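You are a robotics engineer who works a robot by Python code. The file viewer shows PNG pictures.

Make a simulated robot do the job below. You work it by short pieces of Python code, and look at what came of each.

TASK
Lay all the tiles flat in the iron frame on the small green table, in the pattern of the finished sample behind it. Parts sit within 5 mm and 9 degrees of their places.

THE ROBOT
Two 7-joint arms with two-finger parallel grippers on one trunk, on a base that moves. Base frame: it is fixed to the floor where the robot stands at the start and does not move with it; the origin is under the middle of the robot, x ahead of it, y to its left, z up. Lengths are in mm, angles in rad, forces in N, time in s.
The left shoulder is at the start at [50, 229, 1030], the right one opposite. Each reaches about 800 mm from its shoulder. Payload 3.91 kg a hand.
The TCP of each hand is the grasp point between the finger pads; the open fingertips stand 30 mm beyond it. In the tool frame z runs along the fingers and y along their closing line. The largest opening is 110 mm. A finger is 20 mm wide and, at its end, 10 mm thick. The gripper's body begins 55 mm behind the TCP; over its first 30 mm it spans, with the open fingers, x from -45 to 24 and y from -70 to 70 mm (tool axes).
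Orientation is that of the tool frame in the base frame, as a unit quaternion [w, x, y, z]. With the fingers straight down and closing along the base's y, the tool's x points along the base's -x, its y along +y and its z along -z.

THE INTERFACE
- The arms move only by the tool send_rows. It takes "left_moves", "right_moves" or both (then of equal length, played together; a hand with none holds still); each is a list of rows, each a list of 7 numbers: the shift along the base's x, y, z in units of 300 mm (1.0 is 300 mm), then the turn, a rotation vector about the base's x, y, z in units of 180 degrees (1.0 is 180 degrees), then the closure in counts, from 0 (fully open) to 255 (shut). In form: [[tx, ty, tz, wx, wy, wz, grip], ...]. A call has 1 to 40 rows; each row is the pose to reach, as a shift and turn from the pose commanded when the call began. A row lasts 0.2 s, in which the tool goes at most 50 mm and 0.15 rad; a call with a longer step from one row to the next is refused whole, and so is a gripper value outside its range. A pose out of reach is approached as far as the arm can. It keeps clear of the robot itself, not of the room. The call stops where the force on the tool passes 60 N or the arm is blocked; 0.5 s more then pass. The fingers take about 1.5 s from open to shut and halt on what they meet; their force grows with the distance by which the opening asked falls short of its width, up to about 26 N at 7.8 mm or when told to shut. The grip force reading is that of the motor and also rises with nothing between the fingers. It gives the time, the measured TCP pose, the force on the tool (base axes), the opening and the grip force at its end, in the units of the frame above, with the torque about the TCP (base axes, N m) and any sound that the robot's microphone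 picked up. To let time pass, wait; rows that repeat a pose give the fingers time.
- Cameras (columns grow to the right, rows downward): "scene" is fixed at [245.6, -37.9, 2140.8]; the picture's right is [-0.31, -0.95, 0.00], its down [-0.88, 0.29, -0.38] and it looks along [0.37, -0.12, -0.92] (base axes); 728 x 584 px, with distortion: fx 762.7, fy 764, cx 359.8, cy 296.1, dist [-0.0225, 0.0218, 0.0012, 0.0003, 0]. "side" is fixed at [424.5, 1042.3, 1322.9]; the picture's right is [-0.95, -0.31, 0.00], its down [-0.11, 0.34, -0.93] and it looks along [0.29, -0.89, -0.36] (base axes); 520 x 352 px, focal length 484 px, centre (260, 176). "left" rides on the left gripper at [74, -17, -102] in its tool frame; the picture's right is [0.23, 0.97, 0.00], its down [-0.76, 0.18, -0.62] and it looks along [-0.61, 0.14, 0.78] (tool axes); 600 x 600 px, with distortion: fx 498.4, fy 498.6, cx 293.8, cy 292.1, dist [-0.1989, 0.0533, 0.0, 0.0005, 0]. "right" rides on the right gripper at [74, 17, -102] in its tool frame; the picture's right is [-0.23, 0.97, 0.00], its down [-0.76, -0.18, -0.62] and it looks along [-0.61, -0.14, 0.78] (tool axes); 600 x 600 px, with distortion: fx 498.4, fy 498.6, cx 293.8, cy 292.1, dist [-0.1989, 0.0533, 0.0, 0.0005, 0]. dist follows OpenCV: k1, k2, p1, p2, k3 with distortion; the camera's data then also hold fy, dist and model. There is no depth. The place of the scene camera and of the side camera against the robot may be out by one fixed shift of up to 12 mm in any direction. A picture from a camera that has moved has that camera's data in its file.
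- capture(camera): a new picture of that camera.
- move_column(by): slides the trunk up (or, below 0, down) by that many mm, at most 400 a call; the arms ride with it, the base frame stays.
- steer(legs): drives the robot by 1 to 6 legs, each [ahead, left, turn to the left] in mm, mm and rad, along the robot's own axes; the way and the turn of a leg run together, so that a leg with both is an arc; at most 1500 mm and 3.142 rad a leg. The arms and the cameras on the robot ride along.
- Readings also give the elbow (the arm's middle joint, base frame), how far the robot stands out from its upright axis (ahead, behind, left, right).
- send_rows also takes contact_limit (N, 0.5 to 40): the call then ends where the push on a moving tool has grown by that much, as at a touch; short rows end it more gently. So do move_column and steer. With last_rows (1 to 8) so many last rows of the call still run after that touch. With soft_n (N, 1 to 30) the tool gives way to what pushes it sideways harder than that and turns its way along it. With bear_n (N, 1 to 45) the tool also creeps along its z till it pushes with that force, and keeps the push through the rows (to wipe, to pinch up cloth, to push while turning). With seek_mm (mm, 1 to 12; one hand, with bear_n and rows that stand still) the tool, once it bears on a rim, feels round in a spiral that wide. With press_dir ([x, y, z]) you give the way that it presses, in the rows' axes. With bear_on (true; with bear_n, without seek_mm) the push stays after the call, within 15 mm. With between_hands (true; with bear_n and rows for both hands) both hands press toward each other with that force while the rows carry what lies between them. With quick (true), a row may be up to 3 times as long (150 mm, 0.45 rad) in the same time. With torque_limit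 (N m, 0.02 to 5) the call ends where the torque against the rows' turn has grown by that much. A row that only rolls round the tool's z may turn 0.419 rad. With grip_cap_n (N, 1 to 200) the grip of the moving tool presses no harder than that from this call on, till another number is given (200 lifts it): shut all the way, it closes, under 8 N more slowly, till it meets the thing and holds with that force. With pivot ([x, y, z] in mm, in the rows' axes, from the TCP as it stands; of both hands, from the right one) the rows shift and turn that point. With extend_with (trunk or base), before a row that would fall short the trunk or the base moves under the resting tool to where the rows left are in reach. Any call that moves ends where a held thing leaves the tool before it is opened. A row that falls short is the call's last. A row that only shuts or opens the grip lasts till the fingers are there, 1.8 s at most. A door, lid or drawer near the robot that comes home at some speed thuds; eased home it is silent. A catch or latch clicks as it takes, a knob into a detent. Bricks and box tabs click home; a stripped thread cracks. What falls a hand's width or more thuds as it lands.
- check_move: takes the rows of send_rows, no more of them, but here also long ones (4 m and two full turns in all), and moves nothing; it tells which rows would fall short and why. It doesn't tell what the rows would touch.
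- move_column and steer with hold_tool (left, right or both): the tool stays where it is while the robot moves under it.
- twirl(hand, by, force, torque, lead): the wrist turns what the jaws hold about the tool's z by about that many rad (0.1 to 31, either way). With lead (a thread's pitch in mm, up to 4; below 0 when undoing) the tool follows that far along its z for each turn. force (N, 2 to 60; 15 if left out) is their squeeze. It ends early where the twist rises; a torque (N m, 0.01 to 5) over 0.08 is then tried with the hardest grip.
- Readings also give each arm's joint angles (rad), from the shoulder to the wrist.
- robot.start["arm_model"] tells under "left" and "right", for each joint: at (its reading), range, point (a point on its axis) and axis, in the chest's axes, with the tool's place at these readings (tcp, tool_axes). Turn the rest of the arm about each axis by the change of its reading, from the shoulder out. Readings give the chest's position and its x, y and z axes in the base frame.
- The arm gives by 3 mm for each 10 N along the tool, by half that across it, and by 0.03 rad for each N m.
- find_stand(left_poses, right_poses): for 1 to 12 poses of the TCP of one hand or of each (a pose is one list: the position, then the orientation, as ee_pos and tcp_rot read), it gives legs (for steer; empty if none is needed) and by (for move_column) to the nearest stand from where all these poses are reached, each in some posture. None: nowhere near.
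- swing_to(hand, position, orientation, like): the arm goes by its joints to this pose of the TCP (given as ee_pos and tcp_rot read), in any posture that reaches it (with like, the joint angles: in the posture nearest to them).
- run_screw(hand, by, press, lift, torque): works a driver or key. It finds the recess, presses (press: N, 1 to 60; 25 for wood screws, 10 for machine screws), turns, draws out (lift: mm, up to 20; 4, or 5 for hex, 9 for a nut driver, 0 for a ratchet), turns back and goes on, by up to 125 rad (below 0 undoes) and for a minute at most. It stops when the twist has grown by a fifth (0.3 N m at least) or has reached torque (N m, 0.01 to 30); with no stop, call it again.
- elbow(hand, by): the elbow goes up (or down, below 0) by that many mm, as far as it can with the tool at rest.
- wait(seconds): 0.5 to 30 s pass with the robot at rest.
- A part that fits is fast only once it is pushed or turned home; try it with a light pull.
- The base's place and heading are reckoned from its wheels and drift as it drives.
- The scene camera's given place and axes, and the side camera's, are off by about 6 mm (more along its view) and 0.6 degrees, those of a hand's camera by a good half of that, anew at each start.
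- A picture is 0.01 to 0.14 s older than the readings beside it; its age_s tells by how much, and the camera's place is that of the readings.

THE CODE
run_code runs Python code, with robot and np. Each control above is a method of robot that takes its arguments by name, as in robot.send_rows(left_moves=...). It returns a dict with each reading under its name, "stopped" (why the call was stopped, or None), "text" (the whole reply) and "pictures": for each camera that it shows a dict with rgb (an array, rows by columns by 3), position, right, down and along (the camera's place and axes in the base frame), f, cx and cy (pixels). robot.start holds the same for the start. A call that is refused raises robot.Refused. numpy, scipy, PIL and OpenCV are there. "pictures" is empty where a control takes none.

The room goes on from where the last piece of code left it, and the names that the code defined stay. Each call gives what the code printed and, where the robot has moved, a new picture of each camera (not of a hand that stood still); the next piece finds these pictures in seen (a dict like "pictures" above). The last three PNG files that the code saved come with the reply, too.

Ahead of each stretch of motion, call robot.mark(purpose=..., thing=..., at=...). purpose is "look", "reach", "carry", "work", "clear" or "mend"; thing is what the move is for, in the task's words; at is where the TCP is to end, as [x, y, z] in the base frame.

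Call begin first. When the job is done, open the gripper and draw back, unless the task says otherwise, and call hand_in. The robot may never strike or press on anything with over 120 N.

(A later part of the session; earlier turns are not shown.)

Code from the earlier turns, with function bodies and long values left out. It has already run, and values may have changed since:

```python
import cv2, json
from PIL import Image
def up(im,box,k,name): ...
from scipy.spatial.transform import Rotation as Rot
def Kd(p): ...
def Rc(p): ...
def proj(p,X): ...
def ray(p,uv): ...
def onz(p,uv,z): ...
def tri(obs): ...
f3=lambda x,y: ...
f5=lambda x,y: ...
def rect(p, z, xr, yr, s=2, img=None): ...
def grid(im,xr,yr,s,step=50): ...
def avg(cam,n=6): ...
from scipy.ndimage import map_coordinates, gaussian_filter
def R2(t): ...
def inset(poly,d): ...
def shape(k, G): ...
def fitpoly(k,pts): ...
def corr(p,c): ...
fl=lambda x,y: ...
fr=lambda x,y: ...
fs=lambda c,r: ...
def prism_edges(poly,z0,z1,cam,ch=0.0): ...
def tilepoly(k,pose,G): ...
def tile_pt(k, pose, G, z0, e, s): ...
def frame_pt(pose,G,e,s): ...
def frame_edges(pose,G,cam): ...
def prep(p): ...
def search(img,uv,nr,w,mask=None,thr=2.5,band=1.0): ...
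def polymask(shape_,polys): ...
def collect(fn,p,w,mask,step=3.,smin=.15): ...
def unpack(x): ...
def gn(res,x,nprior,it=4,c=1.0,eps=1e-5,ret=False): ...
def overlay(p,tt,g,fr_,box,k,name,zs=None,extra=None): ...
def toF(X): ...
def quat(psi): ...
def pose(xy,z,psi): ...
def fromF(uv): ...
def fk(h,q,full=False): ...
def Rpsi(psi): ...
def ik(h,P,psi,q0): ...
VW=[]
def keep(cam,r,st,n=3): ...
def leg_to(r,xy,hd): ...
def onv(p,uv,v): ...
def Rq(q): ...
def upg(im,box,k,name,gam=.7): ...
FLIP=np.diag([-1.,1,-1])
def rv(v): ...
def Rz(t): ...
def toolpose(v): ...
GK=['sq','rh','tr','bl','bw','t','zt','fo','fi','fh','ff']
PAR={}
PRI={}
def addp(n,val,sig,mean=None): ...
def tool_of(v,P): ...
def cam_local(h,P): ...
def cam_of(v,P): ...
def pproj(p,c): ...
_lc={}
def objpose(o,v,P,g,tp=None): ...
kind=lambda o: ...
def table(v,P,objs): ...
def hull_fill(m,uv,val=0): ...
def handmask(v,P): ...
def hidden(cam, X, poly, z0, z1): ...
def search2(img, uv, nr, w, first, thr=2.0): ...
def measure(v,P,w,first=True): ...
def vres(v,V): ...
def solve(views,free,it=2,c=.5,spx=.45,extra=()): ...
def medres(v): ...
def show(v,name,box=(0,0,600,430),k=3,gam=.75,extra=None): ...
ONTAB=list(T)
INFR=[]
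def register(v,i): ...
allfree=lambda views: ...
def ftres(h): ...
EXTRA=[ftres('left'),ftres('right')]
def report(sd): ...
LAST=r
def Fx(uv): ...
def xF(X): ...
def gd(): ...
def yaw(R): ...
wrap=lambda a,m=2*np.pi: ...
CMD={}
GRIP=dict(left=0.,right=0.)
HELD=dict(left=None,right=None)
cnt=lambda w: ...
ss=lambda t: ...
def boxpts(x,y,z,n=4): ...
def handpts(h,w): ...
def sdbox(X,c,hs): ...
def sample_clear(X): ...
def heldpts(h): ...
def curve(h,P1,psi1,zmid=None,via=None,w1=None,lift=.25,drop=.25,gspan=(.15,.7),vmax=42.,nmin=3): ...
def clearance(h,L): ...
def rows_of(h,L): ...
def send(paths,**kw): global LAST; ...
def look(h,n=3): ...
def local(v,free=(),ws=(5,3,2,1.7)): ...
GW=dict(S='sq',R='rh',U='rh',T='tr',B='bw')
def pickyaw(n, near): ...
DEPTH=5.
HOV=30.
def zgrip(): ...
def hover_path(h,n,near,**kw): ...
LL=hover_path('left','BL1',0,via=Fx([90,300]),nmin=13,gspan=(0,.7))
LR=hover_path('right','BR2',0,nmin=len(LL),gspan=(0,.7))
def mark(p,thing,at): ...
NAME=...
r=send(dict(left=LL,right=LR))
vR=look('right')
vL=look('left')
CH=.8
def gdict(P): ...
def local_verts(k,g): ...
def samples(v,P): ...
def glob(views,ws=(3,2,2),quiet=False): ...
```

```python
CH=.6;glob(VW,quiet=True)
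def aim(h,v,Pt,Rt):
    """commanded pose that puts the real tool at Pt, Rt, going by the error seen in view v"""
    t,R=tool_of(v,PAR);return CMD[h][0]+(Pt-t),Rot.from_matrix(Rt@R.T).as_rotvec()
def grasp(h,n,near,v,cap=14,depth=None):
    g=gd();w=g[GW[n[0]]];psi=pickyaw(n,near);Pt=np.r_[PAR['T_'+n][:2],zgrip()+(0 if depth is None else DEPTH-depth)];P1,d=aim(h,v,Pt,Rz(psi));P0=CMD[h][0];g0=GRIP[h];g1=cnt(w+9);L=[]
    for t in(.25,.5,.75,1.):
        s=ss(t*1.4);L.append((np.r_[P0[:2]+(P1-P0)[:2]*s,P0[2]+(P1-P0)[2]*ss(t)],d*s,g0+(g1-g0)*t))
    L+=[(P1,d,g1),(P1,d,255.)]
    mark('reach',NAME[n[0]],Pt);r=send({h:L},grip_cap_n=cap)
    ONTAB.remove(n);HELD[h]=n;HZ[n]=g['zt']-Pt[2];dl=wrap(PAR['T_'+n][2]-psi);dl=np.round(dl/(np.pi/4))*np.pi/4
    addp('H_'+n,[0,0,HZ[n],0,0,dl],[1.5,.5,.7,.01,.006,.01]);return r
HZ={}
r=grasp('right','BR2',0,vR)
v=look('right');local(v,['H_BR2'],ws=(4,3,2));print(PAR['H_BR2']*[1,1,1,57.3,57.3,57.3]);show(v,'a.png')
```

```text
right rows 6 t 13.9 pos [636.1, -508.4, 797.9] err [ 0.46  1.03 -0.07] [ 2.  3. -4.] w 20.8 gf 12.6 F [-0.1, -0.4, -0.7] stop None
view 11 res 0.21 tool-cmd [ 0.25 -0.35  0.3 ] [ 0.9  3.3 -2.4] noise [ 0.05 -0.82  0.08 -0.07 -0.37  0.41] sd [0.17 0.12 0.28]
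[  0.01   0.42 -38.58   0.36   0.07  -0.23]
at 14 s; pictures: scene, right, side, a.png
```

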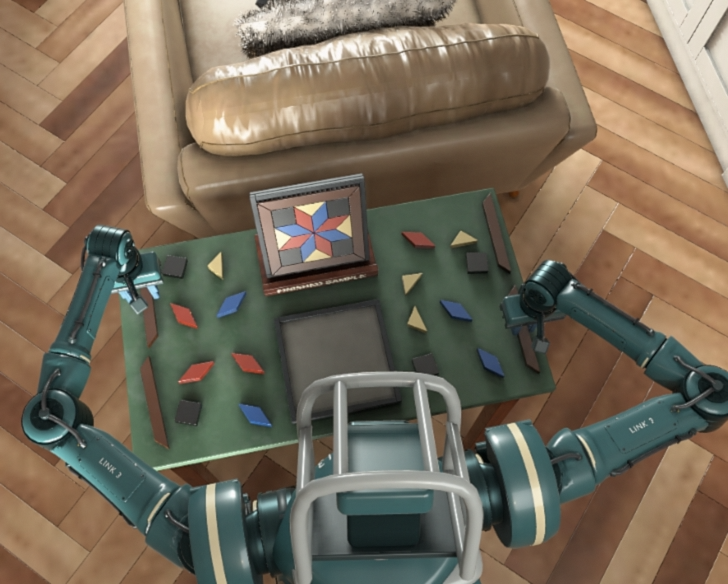

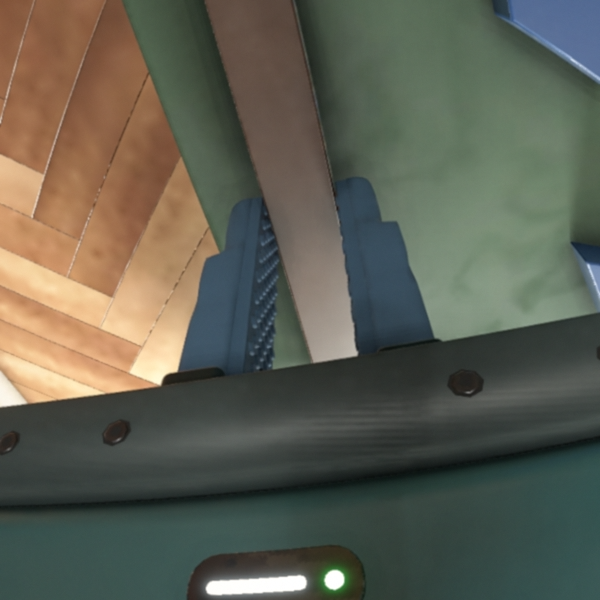

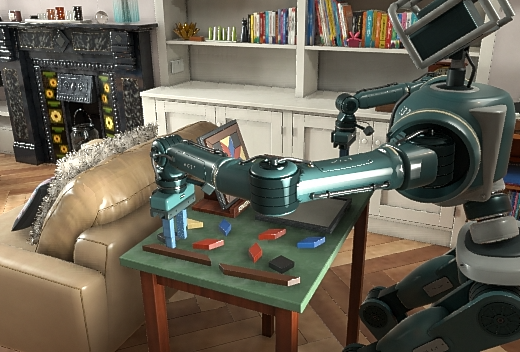

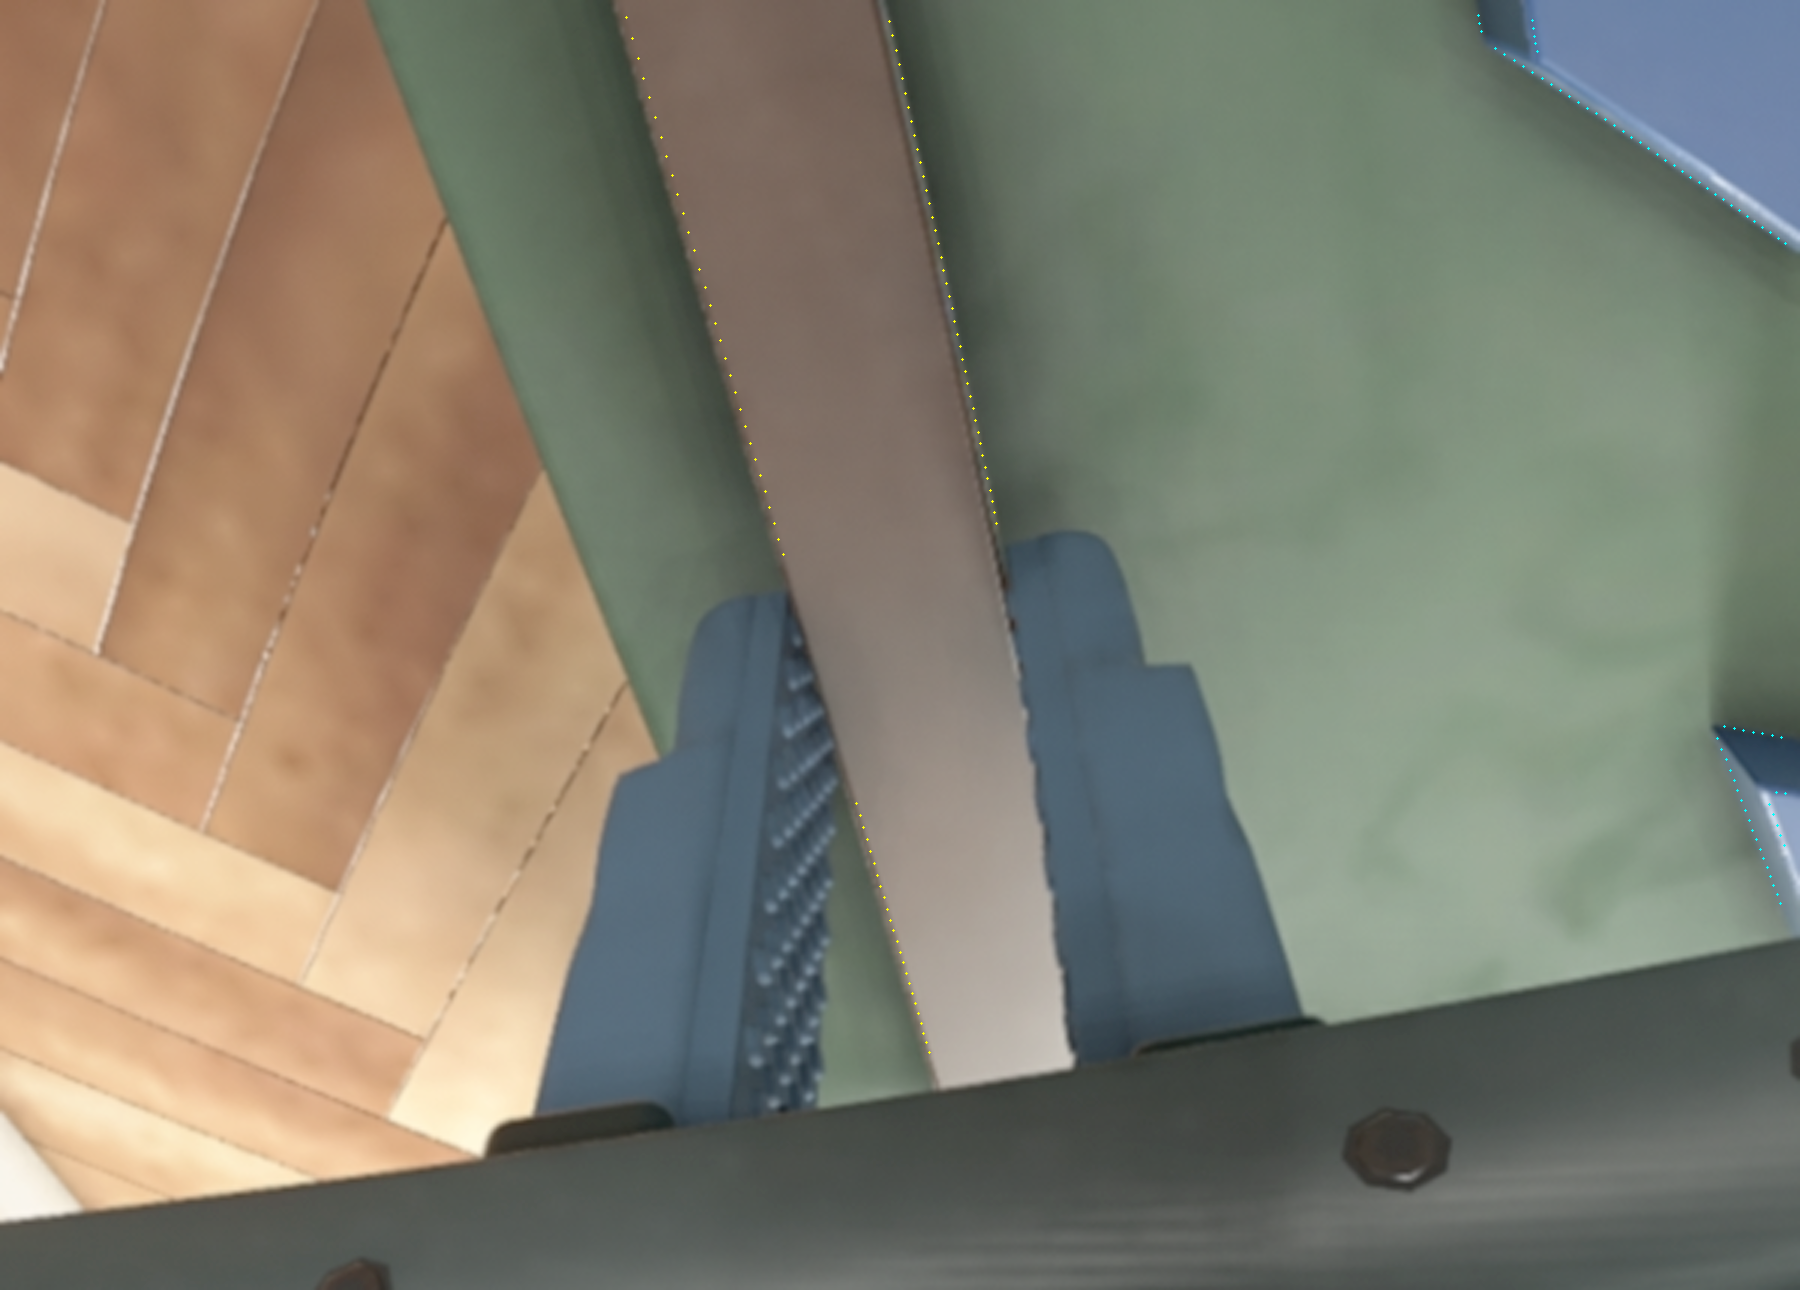

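```python
PRI['G'][0][:6]=[41.2,28.9,28.73,184.7,20.8,14];PRI['G'][1][:6]=[.03,.03,.05,.4,.02,.03]
def prep(p):
    im=p['rgb'].astype(np.float32);R_,G_,B_=im[...,0],im[...,1],im[...,2];Y=(R_+G_+B_)/3
    k=2.2*(110/(Y+25))**.7
    p['lin']=gaussian_filter(np.dstack([Y*1.5,(R_-G_)*.707*k,(R_+G_-2*B_)*.408*k]),(.55,.55,0)).astype(np.float32);return p['lin']
for v_ in VW: prep(v_['p'])
def held_prior(h,v):
    n=HELD[h];t,R=tool_of(v,PAR);q=PAR['T_'+n];loc=(np.r_[q[:2],gd()['zt']]-t)@R;tilt=Rot.from_matrix(R.T@Rz(yaw(R))).as_rotvec()
    m=PRI['H_'+n][0];m[0]=loc[0];m[2]=loc[2];m[4]=tilt[1];PRI['H_'+n][1][:]=[.6 if n[0]=='B' else 1.2,.3,.4,.006,.004,.006]
held_prior('right',v);glob(VW);print(PAR['H_BR2']*[1,1,1,57.3,57.3,57.3],PRI['H_BR2'][0])
def slots():
    g=gd();hi=g['fi']/2;b=hi-.35-g['bw']/2;inner=b-g['bw']/2;s=inner-.55-g['sq']/2;t=inner-.55-g['tr']/2;rr=42*np.cos(np.pi/8)+1.2;D={}
    for k,nm in enumerate(['far','left','near','right']):
        a=k*np.pi/2;e=np.array([np.cos(a),np.sin(a)]);D['B'+nm]=np.r_[b*e,a+np.pi/2];D['T'+nm]=np.r_[t*e,a+np.pi/2]
    for nm,(a,c) in dict(fl=(1,1),nl=(-1,1),nr=(-1,-1),fr=(1,-1)).items(): D['S'+nm]=np.array([a*s,c*s,0])
    for k in range(8): a=k*np.pi/4+np.pi/8;D['D%d'%k]=np.array([rr*np.cos(a),rr*np.sin(a),k*np.pi/4])
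    return D
PLAN=dict(BR2=('right','Bright',0),BL1=('left','Bleft',0),BR1=('right','Bfar',0),BL2=('left','Bnear',0),
 SR1=('right','Sfr',0),SL1=('left','Sfl',0),SR2=('right','Snr',0),SL2=('left','Snl',0),
 TR2=('right','Tright',-47),TL1=('left','Tnear',0),TR3=('right','Tfar',0),TR1=('right','Tleft',90),
 RL1=('left','D0',10),RR1=('right','D6',30),UL2=('left','D1',20),UR1=('right','D5',20),RL2=('left','D2',-45),UR2=('right','D7',50),UL1=('left','D3',-35),RL3=('left','D4',20))
PYAW=dict(BR2=0,BL1=0,BR1=90,BL2=-90,SR1=0,SL1=0,SR2=0,SL2=0,TR2=0,TL1=-90,TR3=90,TR1=0,RL1=0,RR1=90,UL2=45,UR1=45,RL2=-45,UR2=0,UL1=0,RL3=0)
SYM=dict(B=2*np.pi,T=2*np.pi,S=np.pi/2,R=np.pi,U=np.pi)
def tool_for(n,uvt,zb):
    """tool pose that puts held tile n at uvt (frame axes) with its underside at zb"""
    q=PAR['H_'+n];a=PAR['F'][2]+np.radians(PYAW[n]);dpsi=wrap(PAR['F'][2]+uvt[2]-q[5]-a,SYM[n[0]]);assert abs(dpsi)<.2,dpsi
    R=Rz(a+dpsi+q[5])@(rv([q[3],q[4],0])@Rz(q[5])).T;return np.r_[Fx(uvt[:2]),zb]-R@q[:3],R
def approach_uv(n):
    s=slots()[PLAN[n][1]].copy();e=s[:2]/np.linalg.norm(s[:2]);s[:2]-=e*dict(B=1.3,S=1.6,T=1.2,R=0,U=0)[n[0]];return s
def carry(n,via=None,dz=16,go=True):
    h=PLAN[n][0];g=gd();P,R=tool_for(n,approach_uv(n),g['zt']+g['ff']+g['t']+5)
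    L=curve(h,P,yaw(R),zmid=P[2]+dz,via=None if via is None else Fx(via),lift=.3,drop=.3,nmin=8);c=clearance(h,L);print('clear',c,len(L))
    ck=robot.check_move(**{h+'_moves':rows_of(h,L)})['text']
    if not go or c[0]<12 or c[1]<25 or 'every row is in reach' not in ck: print('NOT MOVED',ck);return None
    mark('carry',NAME[n[0]],P);send({h:L});return look(h)
def inframe(n,v=None):
    if v is None: q=PAR['P_'+n];return np.r_[xF(q[:2]),q[2]-PAR['F'][2]]
    t,R=objpose('H_'+n,v,PAR,gd());return np.r_[xF(t[:2]),yaw(R)-PAR['F'][2],t[2]-gd()['zt']-gd()['ff']]
def outline(n,uvt,z):
    P=shape(n[0],gd())@R2(uvt[2]+PAR['F'][2]).T+Fx(uvt[:2]);return np.concatenate([np.c_[np.linspace(a,b,14),[z]*14] for a,b in zip(P,np.roll(P,-1,0))])
v=carry('BR2')
local(v,['H_BR2'],ws=(5,3,2));print(PAR['H_BR2']*[1,1,1,57.3,57.3,57.3],inframe('BR2',v)*[1,1,57.3,1],approach_uv('BR2'));show(v,'a.png')
```

```text
[0.19, 0.19, 0.23, 0.23, 0.16, 0.24, 0.17, 0.26, 0.21, 0.39, 0.3, 0.26]
{'sq': 41.2, 'rh': 28.9, 'tr': 28.74, 'bl': 185.05, 'bw': 20.79, 't': 13.99, 'zt': 758.18, 'fo': 208.97, 'fi': 188.71, 'fh': 15.22, 'ff': 8.35} [0.03 0.03 0.05 0.23 0.02 0.03 0.43 0.29 0.32 0.33 0.38]
F [ 687.05 -147.51   -6.49] [0.4  0.34 0.  ]
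st0 [-2.23 -0.39  0.07] [0.6  0.96 0.  ]
st1 [-0.12 -0.31  0.02] [0.49 0.62 0.  ]
scene [  1.91  -7.29 -14.5    0.14   0.38  -0.39] [3.91 4.01 1.16 0.15 0.14 0.06]
side [-1.96 -8.1  -2.15  0.05  0.11  0.46] [2.91 2.21 3.08 0.08 0.13 0.07]
left [-3.05 -1.88  4.55 -0.13  0.17  0.13] [0.29 0.26 0.41 0.07 0.08 0.07]
right [-2.85  1.79 -2.7   0.29 -0.03 -0.18] [0.31 0.29 0.41 0.08 0.09 0.07]
[array([-0.4, -1.3, -0.3,  2.5,  0.6, -1.3, -0.8,  0.2]), array([ 0. , -0.2,  0.7,  1.1,  0.3, -0.7,  0.3, -0.4])]
[  0.08   0.14 -39.8    0.13  -0.17   0.16] [  0.09   0.   -39.94   0.    -0.     0.  ]
clear (68, 306) 14
right rows 14 t 17.3 pos [678.7, -229.9, 824.2] err [ 0.94 -0.56 -1.13] [ 6.  2. -6.] w 20.7 gf 12.5 F [-0.3, 0.0, -0.9] stop None
view 12 res 0.42 tool-cmd [ 0.84 -0.78  0.25] [ 4.2  1.1 -6. ] noise [-0.24 -0.08  0.63 -0.84 -0.07 -0.4 ] sd [0.11 0.12 0.22]
[  0.08  -0.06 -39.63   0.26  -0.19  -0.23] [  0.97 -82.94  -0.74  19.41] [ -0.   -82.31   6.28]
at 17 s; pictures: scene, right, side, a.png
```

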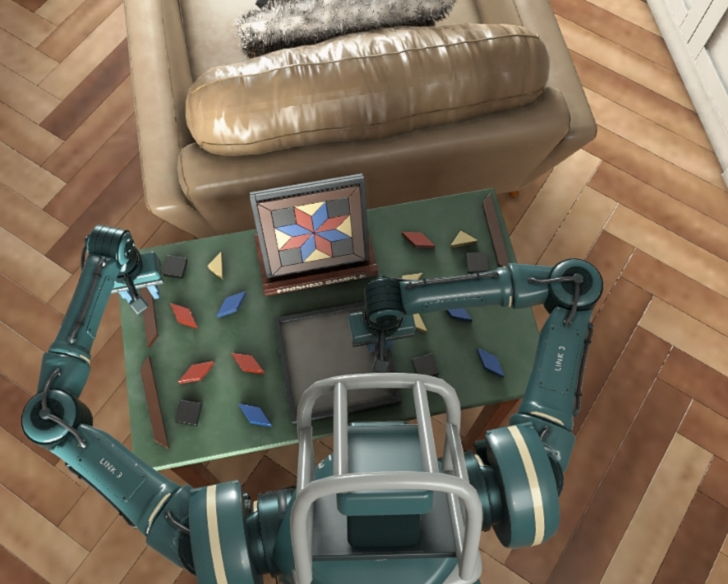

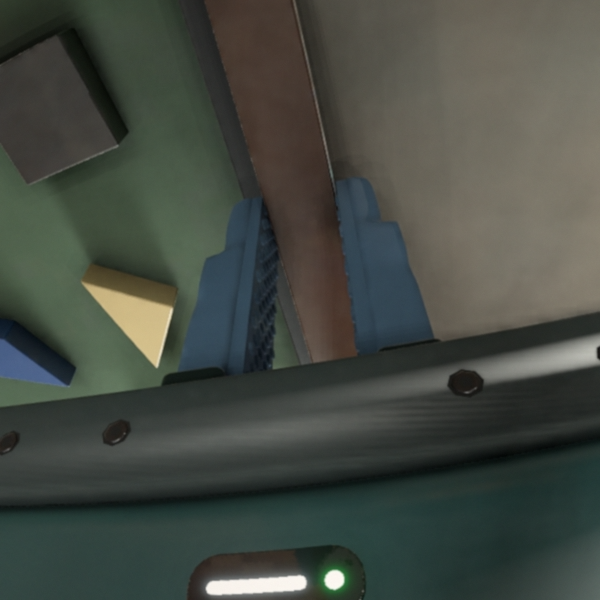

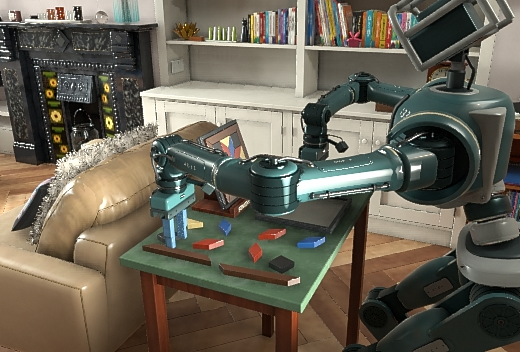

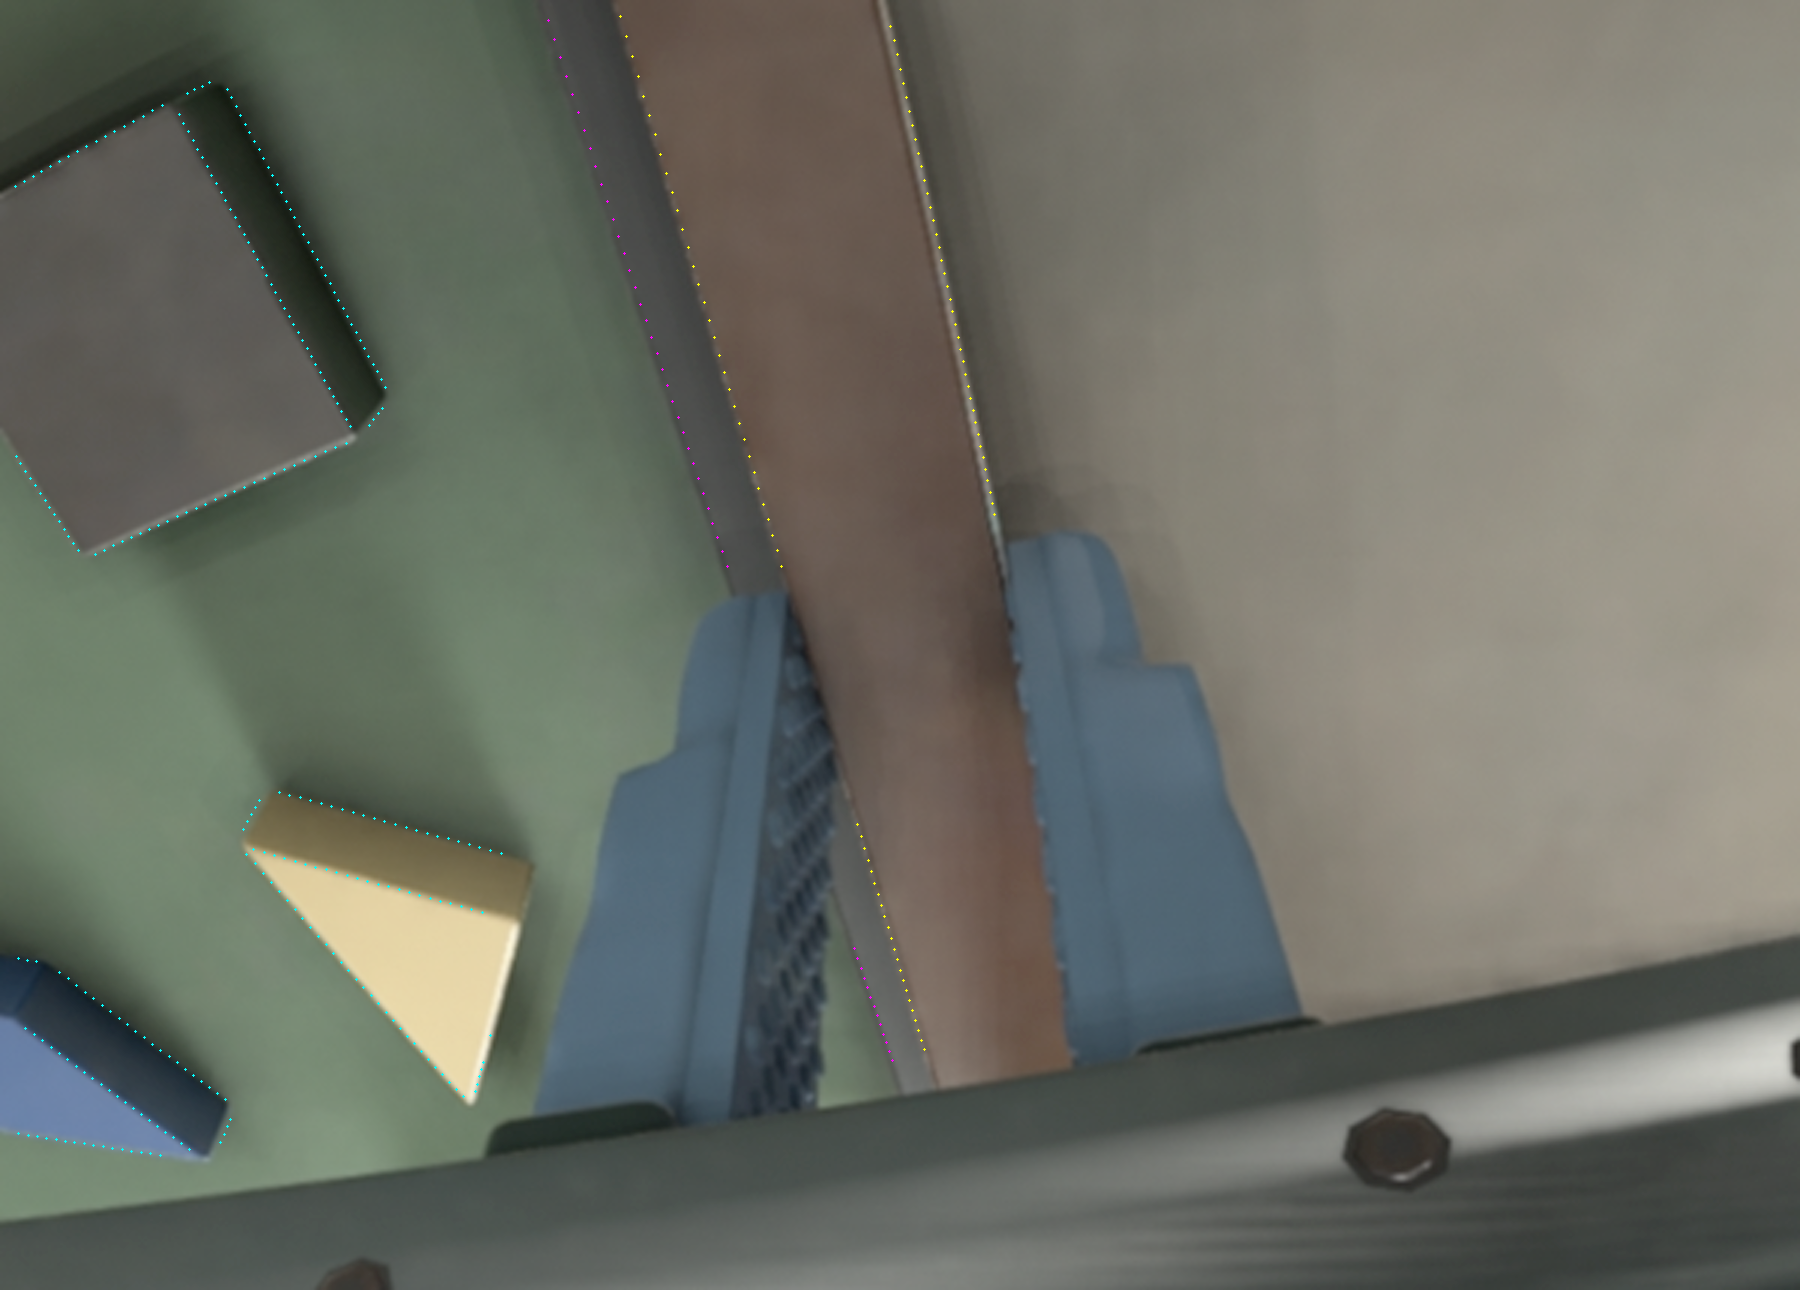

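```python
glob(VW,ws=(2,2));print(inframe('BR2',v)*[1,1,57.3,1])
def lower(n,v,zb,target=None,app=None,limit=4,zslide=None):
    """down from the hover: first true up over the place, then sink, easing outward at the end. zb: underside above the floor"""
    h=PLAN[n][0];g=gd();zf=g['zt']+g['ff'];s=slots()[PLAN[n][1]] if target is None else target;a=approach_uv(n) if app is None else app
    z0=inframe(n,v)[3];zs=zslide if zslide is not None else (5. if n[0]=='B' else 10.5);L=[]
    zz=[(z0+g['t']+1.5)/2,g['t']+1.5,g['t']-1]+([9.5,zs] if n[0]=='B' else [zs])+[(zs+zb)/2,zb,zb]
    for z in zz:
        f=np.clip((zs-z)/(zs-zb),0,1);Pt,Rt=tool_for(n,a+(s-a)*f,zf+z);P1,d=aim(h,v,Pt,Rt);L.append((P1,d,GRIP[h]))
    mark('carry',NAME[n[0]],Pt);return send({h:L},contact_limit=limit)
def release(n,extra=8):
    h=PLAN[n][0];mark('clear',NAME[n[0]],CMD[h][0]);w=gd()[GW[n[0]]]+extra
    r=send({h:[(CMD[h][0].copy(),np.zeros(3),cnt(w))]});HELD[h]=None;INFR.append(n);return r
def setP(n,q,sig=(1,1,.03)): addp('P_'+n,np.r_[Fx(q[:2]),q[2]+PAR['F'][2]],sig)
def state(n):
    q=inframe(n);s=slots()[PLAN[n][1]];return '%s %s off %s %.1f deg'%(n,q[:2].round(1),(q[:2]-s[:2]).round(1),np.degrees(wrap(q[2]-s[2],SYM[n[0]])))
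r=lower('BR2',v,.3)
v2=look('right');local(v2,['H_BR2'],ws=(3,2));q=inframe('BR2',v2);print(q*[1,1,57.3,1],slots()['Bright'],r['right_wrist_torque']);show(v2,'a.png')
```

```text
[0.2, 0.19, 0.23, 0.22, 0.17, 0.26, 0.17, 0.3, 0.21, 0.39, 0.28, 0.26, 0.4]
{'sq': 41.2, 'rh': 28.9, 'tr': 28.73, 'bl': 185.1, 'bw': 20.8, 't': 13.99, 'zt': 757.67, 'fo': 209.21, 'fi': 188.7, 'fh': 15.38, 'ff': 8.52} [0.03 0.03 0.05 0.23 0.02 0.03 0.4  0.28 0.32 0.32 0.37]
F [ 687.07 -147.63   -6.46] [0.38 0.29 0.  ]
st0 [-2.14 -0.21  0.08] [0.57 0.91 0.  ]
st1 [-0.09 -0.33  0.03] [0.48 0.61 0.  ]
scene [  1.2   -6.63 -14.22   0.17   0.41  -0.39] [3.84 3.96 1.12 0.15 0.14 0.06]
side [-1.79 -7.55 -2.13  0.05  0.1   0.47] [2.89 2.2  3.07 0.08 0.13 0.07]
left [-3.01 -1.87  4.79 -0.11  0.15  0.13] [0.28 0.26 0.4  0.07 0.07 0.07]
right [-2.59  1.75 -2.39  0.3  -0.1  -0.19] [0.28 0.27 0.39 0.07 0.08 0.06]
[array([-0.6, -1.3, -0.5,  2.6,  0.9, -1.2, -0.5,  0.4]), array([-0.5, -0.1,  0.3,  1.3,  0.5, -0.7,  0.5, -0.2])]
[  0.98 -82.52  -0.62  19.86]
right rows 8 t 19.4 pos [677.2, -228.6, 809.5] err [0. 0. 0.] [ 4. -5. -3.] w 20.7 gf 12.9 F [0.0, -0.5, -0.4] stop stopped in row 8 (right hand): the force on the tool changed by as much as was asked; the commanded pose now lies on the row's line, as far along as the tool got
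clock: 19.4
left_ee_pos: [911.7, 171.5, 827.1]
left_tcp_rot: [0.001, 0.047, 0.999, -0.002]
left_ft_force: [-0.1, 0.0, -0.1]
left_wrist_torque: [-0.03, 0.02, -0.02]
left_gripper_width: 37.1
left_finger_force: 0.1
left_joint angles: [1.531, 0.81, -1.534, 1.22, 1.545, -1.566, 0.422]
left_elbow: [641.7, 305.4, 1018.6]
right_ee_pos: [677.2, -228.6, 809.5]
right_tcp_rot: [0.002, 0.054, 0.999, -0.004]
right_ft_force: [0.0, -0.5, -0.4]
right_wrist_torque: [0.01, 0.03, -0.04]
right_gripper_width: 20.7
right_finger_force: 12.9
right_joint angles: [1.602, 0.567, -1.696, 2.047, 1.539, -1.471, 1.482]
right_elbow: [598.6, -514.7, 1034.8]
right joints allow a turn about the tool's z of: [1.396, -4.363]
trunk travel left (down, up): [-247.0, 256.0]
robot x, y, heading: [314.5, -108.8, -0.101]
stands out: [607.0, 295.0, 499.0, 439.0]
chest position: [317.6, -104.0, 1027.0]
chest axes: [[0.9944, -0.1055, 0.0], [0.1055, 0.9944, 0.0], [0.0, 0.0, 1.0]]
stopped in row 8 (right hand): the force on the tool changed by as much as was asked; the commanded pose now lies on the row's line, as far along as the tool got
view 13 res 0.47 tool-cmd [ 0.41 -0.03 -0.12] [ 1.9 -4.7 -2.8] noise [-0.56  0.02  0.14 -0.47  0.24 -1.47] sd [0.15 0.16 0.26]
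[ -0.04 -82.03   0.01   3.58] [ -0.   -83.6    6.28] [0.01, 0.03, -0.04]
at 19 s; pictures: scene, right, side, a.png
```

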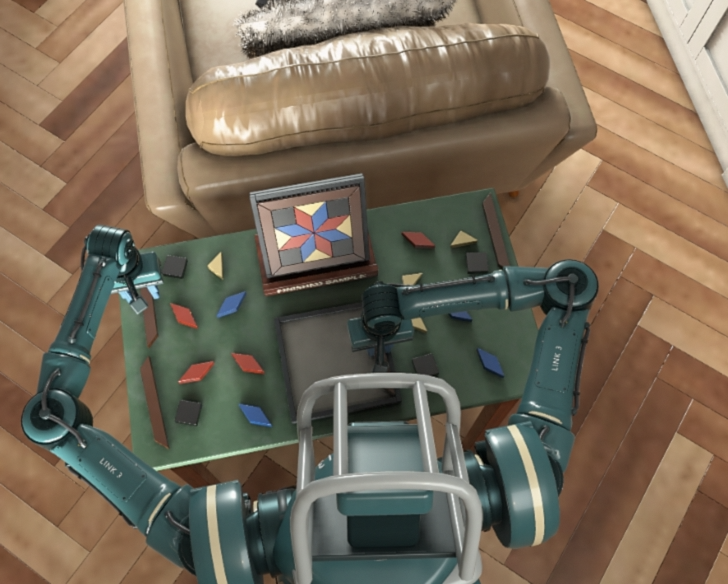

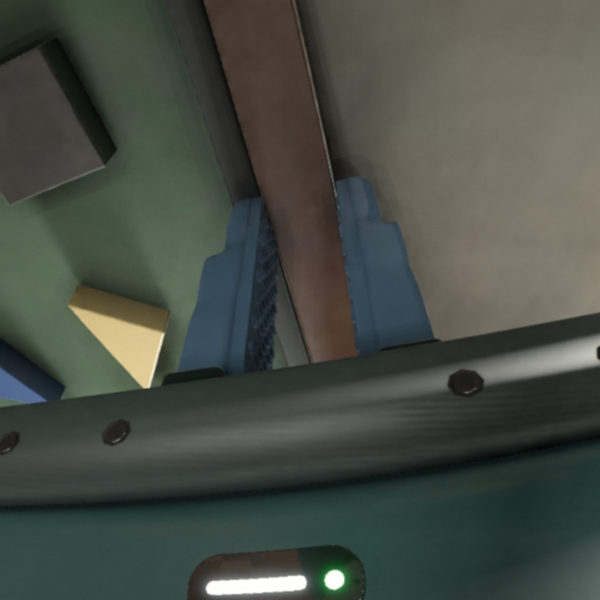

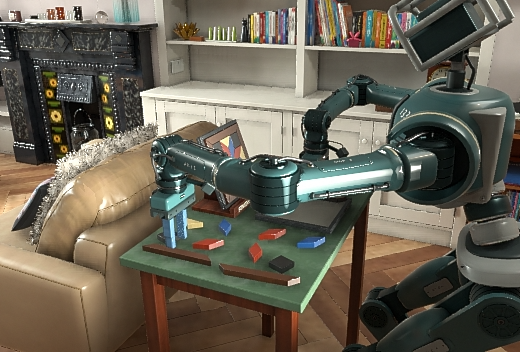

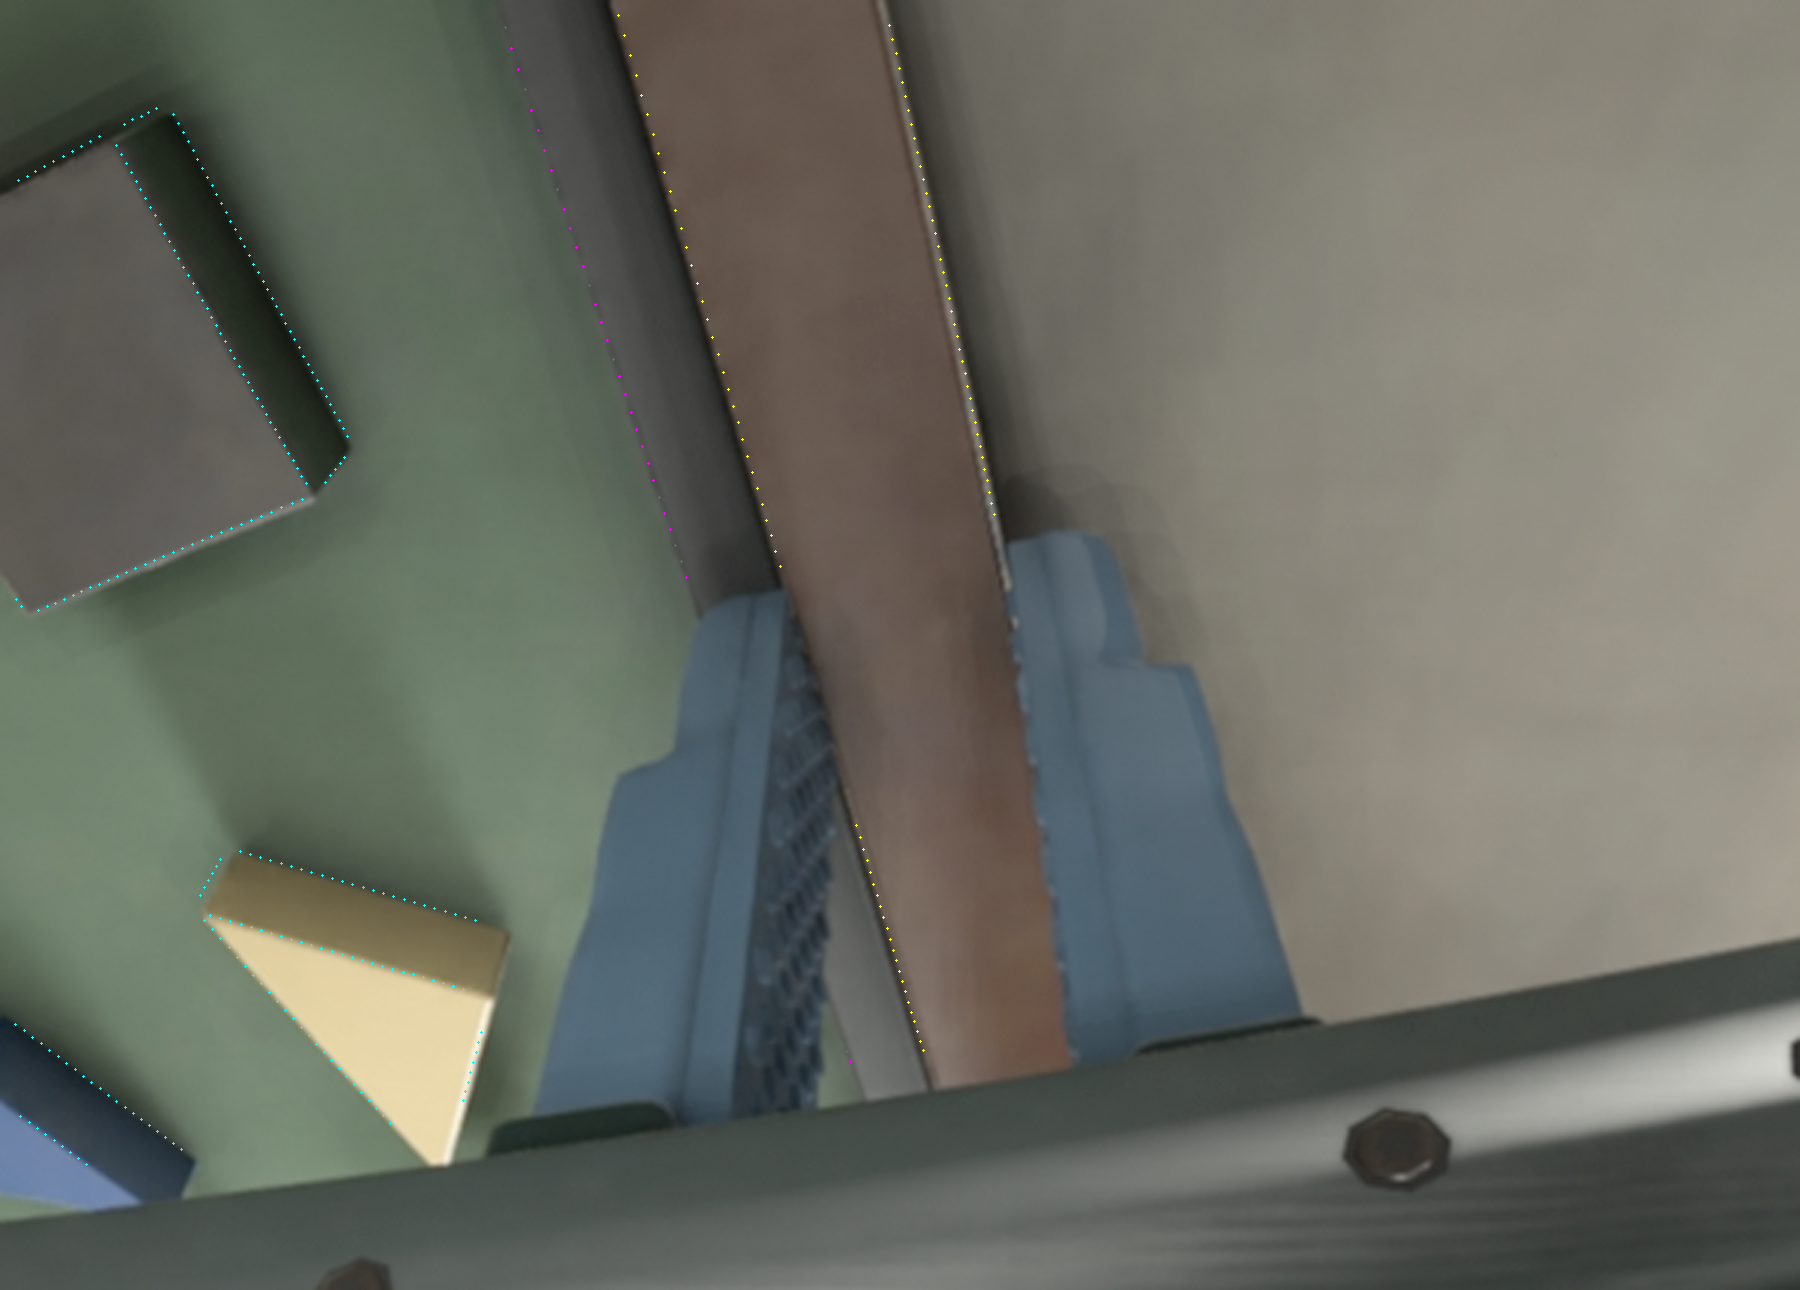

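```python
r=robot.wait(seconds=1.0);print(r['text']);LAST=r
for c in('side',):
    p=avg(c,3);upg(p['rgb'],(250,140,380,240),10,'a.png',.7)
```

```text
clock: 20.4
left_ee_pos: [911.7, 171.4, 827.2]
left_tcp_rot: [0.001, 0.047, 0.999, -0.002]
left_ft_force: [1.0, 0.2, -0.3]
left_mean force: [0.0, -0.29, -0.1]
left_wrist_torque: [-0.01, -0.01, 0.02]
left_gripper_width: 37.1
left_finger_force: 0.0
left_joint angles: [1.531, 0.81, -1.534, 1.22, 1.545, -1.566, 0.422]
left_elbow: [641.7, 305.4, 1018.6]
right_ee_pos: [677.2, -228.6, 809.5]
right_tcp_rot: [0.002, 0.054, 0.999, -0.004]
right_ft_force: [1.2, 0.0, 0.6]
right_mean force: [-0.19, -0.23, 0.09]
right_wrist_torque: [0.03, 0.03, 0.03]
right_gripper_width: 20.7
right_finger_force: 12.4
right_joint angles: [1.602, 0.567, -1.696, 2.047, 1.539, -1.471, 1.482]
right_elbow: [598.6, -514.7, 1034.8]
trunk travel left (down, up): [-247.0, 256.0]
robot x, y, heading: [314.5, -108.8, -0.101]
stands out: [607.0, 295.0, 499.0, 439.0]
chest position: [317.6, -104.0, 1027.0]
chest axes: [[0.9944, -0.1055, 0.0], [0.1055, 0.9944, 0.0], [0.0, 0.0, 1.0]]
at 20 s; pictures: scene, side, a.png
```

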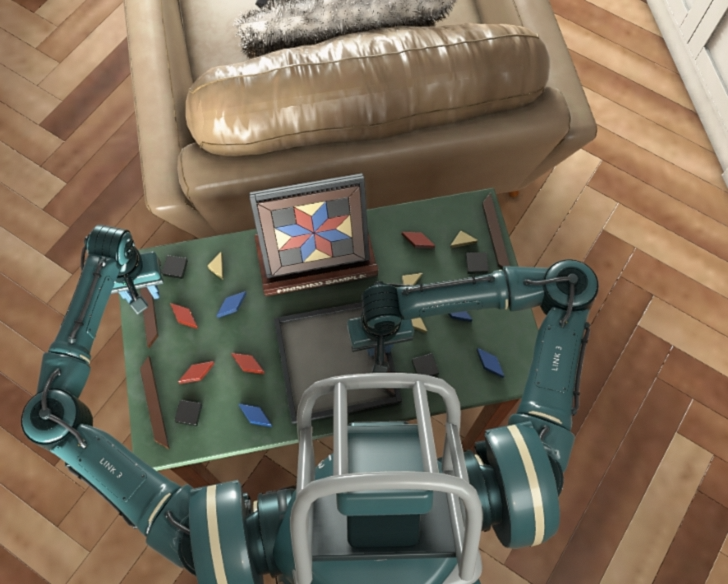

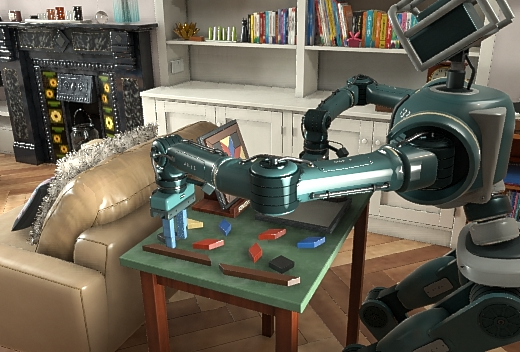

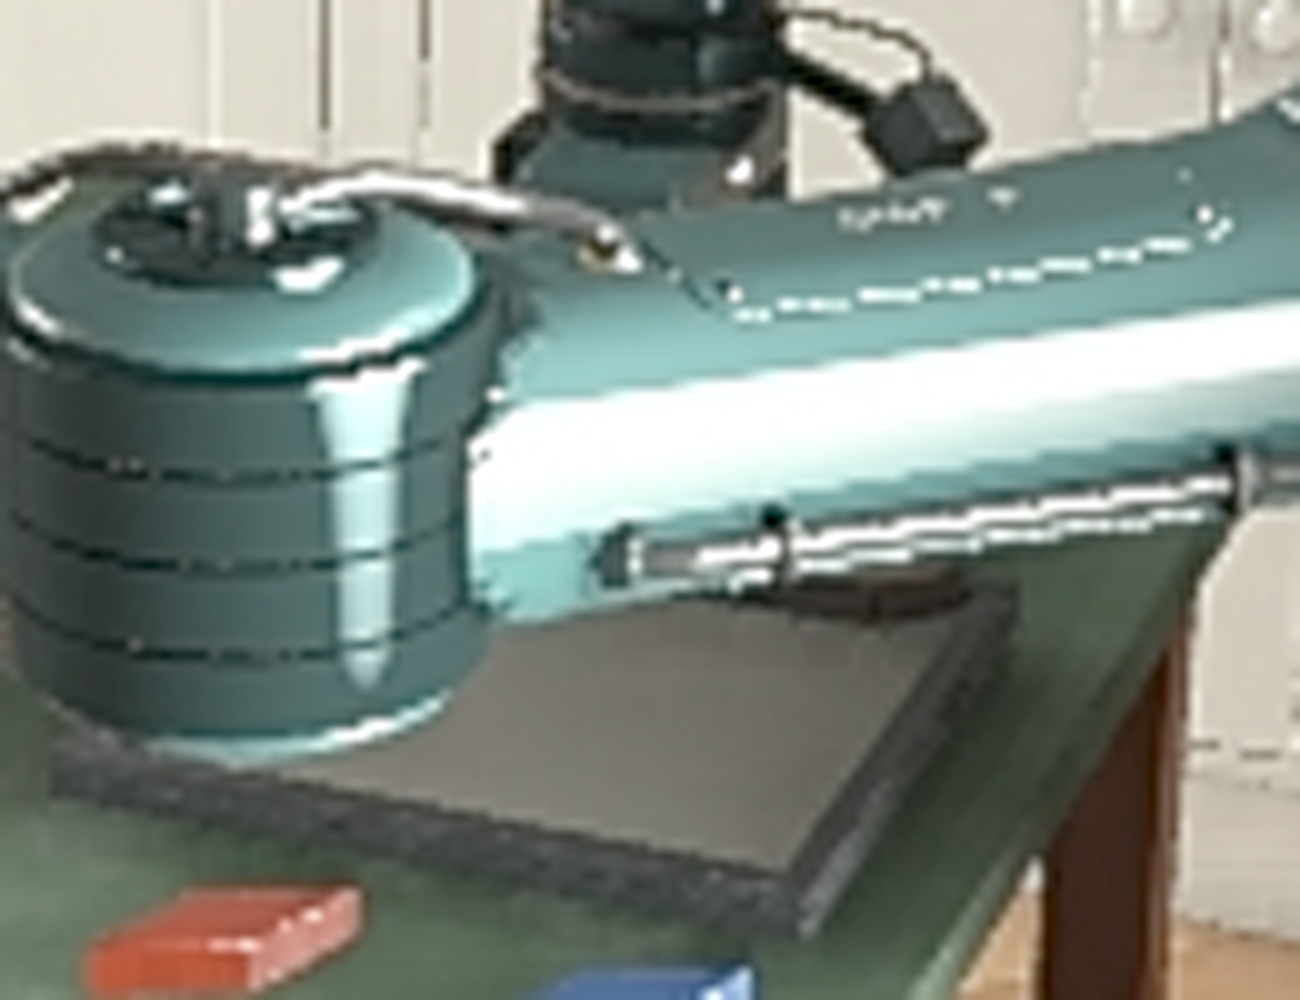

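```python
sv=(PAR['H_BR2'].copy(),PRI['H_BR2'][1].copy())
PRI['H_BR2'][1][:]=[.6,1,2,.006,.05,.02]
for v_ in VW[11:14]:
    for w in(3,2,2): measure(v_,PAR,w);sd=solve([v_],['H_BR2'],it=1)
    print(v_['id'],PAR['H_BR2']*[1,1,1,57.3,57.3,57.3],sd['H_BR2']*[1,1,1,57.3,57.3,57.3],tool_of(v_,PAR)[0],v_['pos'])
PAR['H_BR2']=sv[0];PRI['H_BR2'][1][:]=sv[1]
ims=[(255*(cv2.resize(v_['p']['rgb'][0:380,180:380],None,fx=3,fy=3,interpolation=cv2.INTER_CUBIC)/255.)**.6).astype(np.uint8) for v_ in VW[11:14]]
Image.fromarray(np.concatenate(ims,1)).save('a.png')
for row in(10,100,170,300,350):
    print(row)
    for v_ in VW[11:14]:
        im=v_['p']['rgb'][row-1:row+2].astype(float).mean(0);rg=(im[:,0]-im[:,1])/(im.sum(1)+30);xs=np.where(rg[190:380]>.018)[0]+190;print('  ',xs.min() if len(xs) else None,xs.max() if len(xs) else None)
p=avg('scene',3);upg(p['rgb'],(340,280,440,420),9,'b.png',.6)
```

```text
11 [  0.09   0.15 -39.61   0.01   1.71  -0.1 ] [0.6  0.17 1.01 0.34 1.4  0.25] [ 635.88 -509.5   798.14] [ 636.1 -508.4  797.9]
12 [  0.09   0.12 -37.74   0.07   0.22  -0.26] [0.6  0.17 1.02 0.34 1.43 0.26] [ 678.7  -229.99  825.47] [ 678.7 -229.9  824.2]
13 [  0.09   0.14 -37.31   0.09   0.51  -0.22] [0.6  0.18 1.03 0.34 1.43 0.26] [ 677.61 -228.63  809.38] [ 677.2 -228.6  809.5]
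10
   207 294
   206 298
   205 297
100
   233 314
   233 317
   232 317
170
   255 329
   254 366
   252 335
300
   190 346
   293 350
   292 349
350
   308 321
   308 355
   307 356
at 20 s; pictures: a.png, b.png
```

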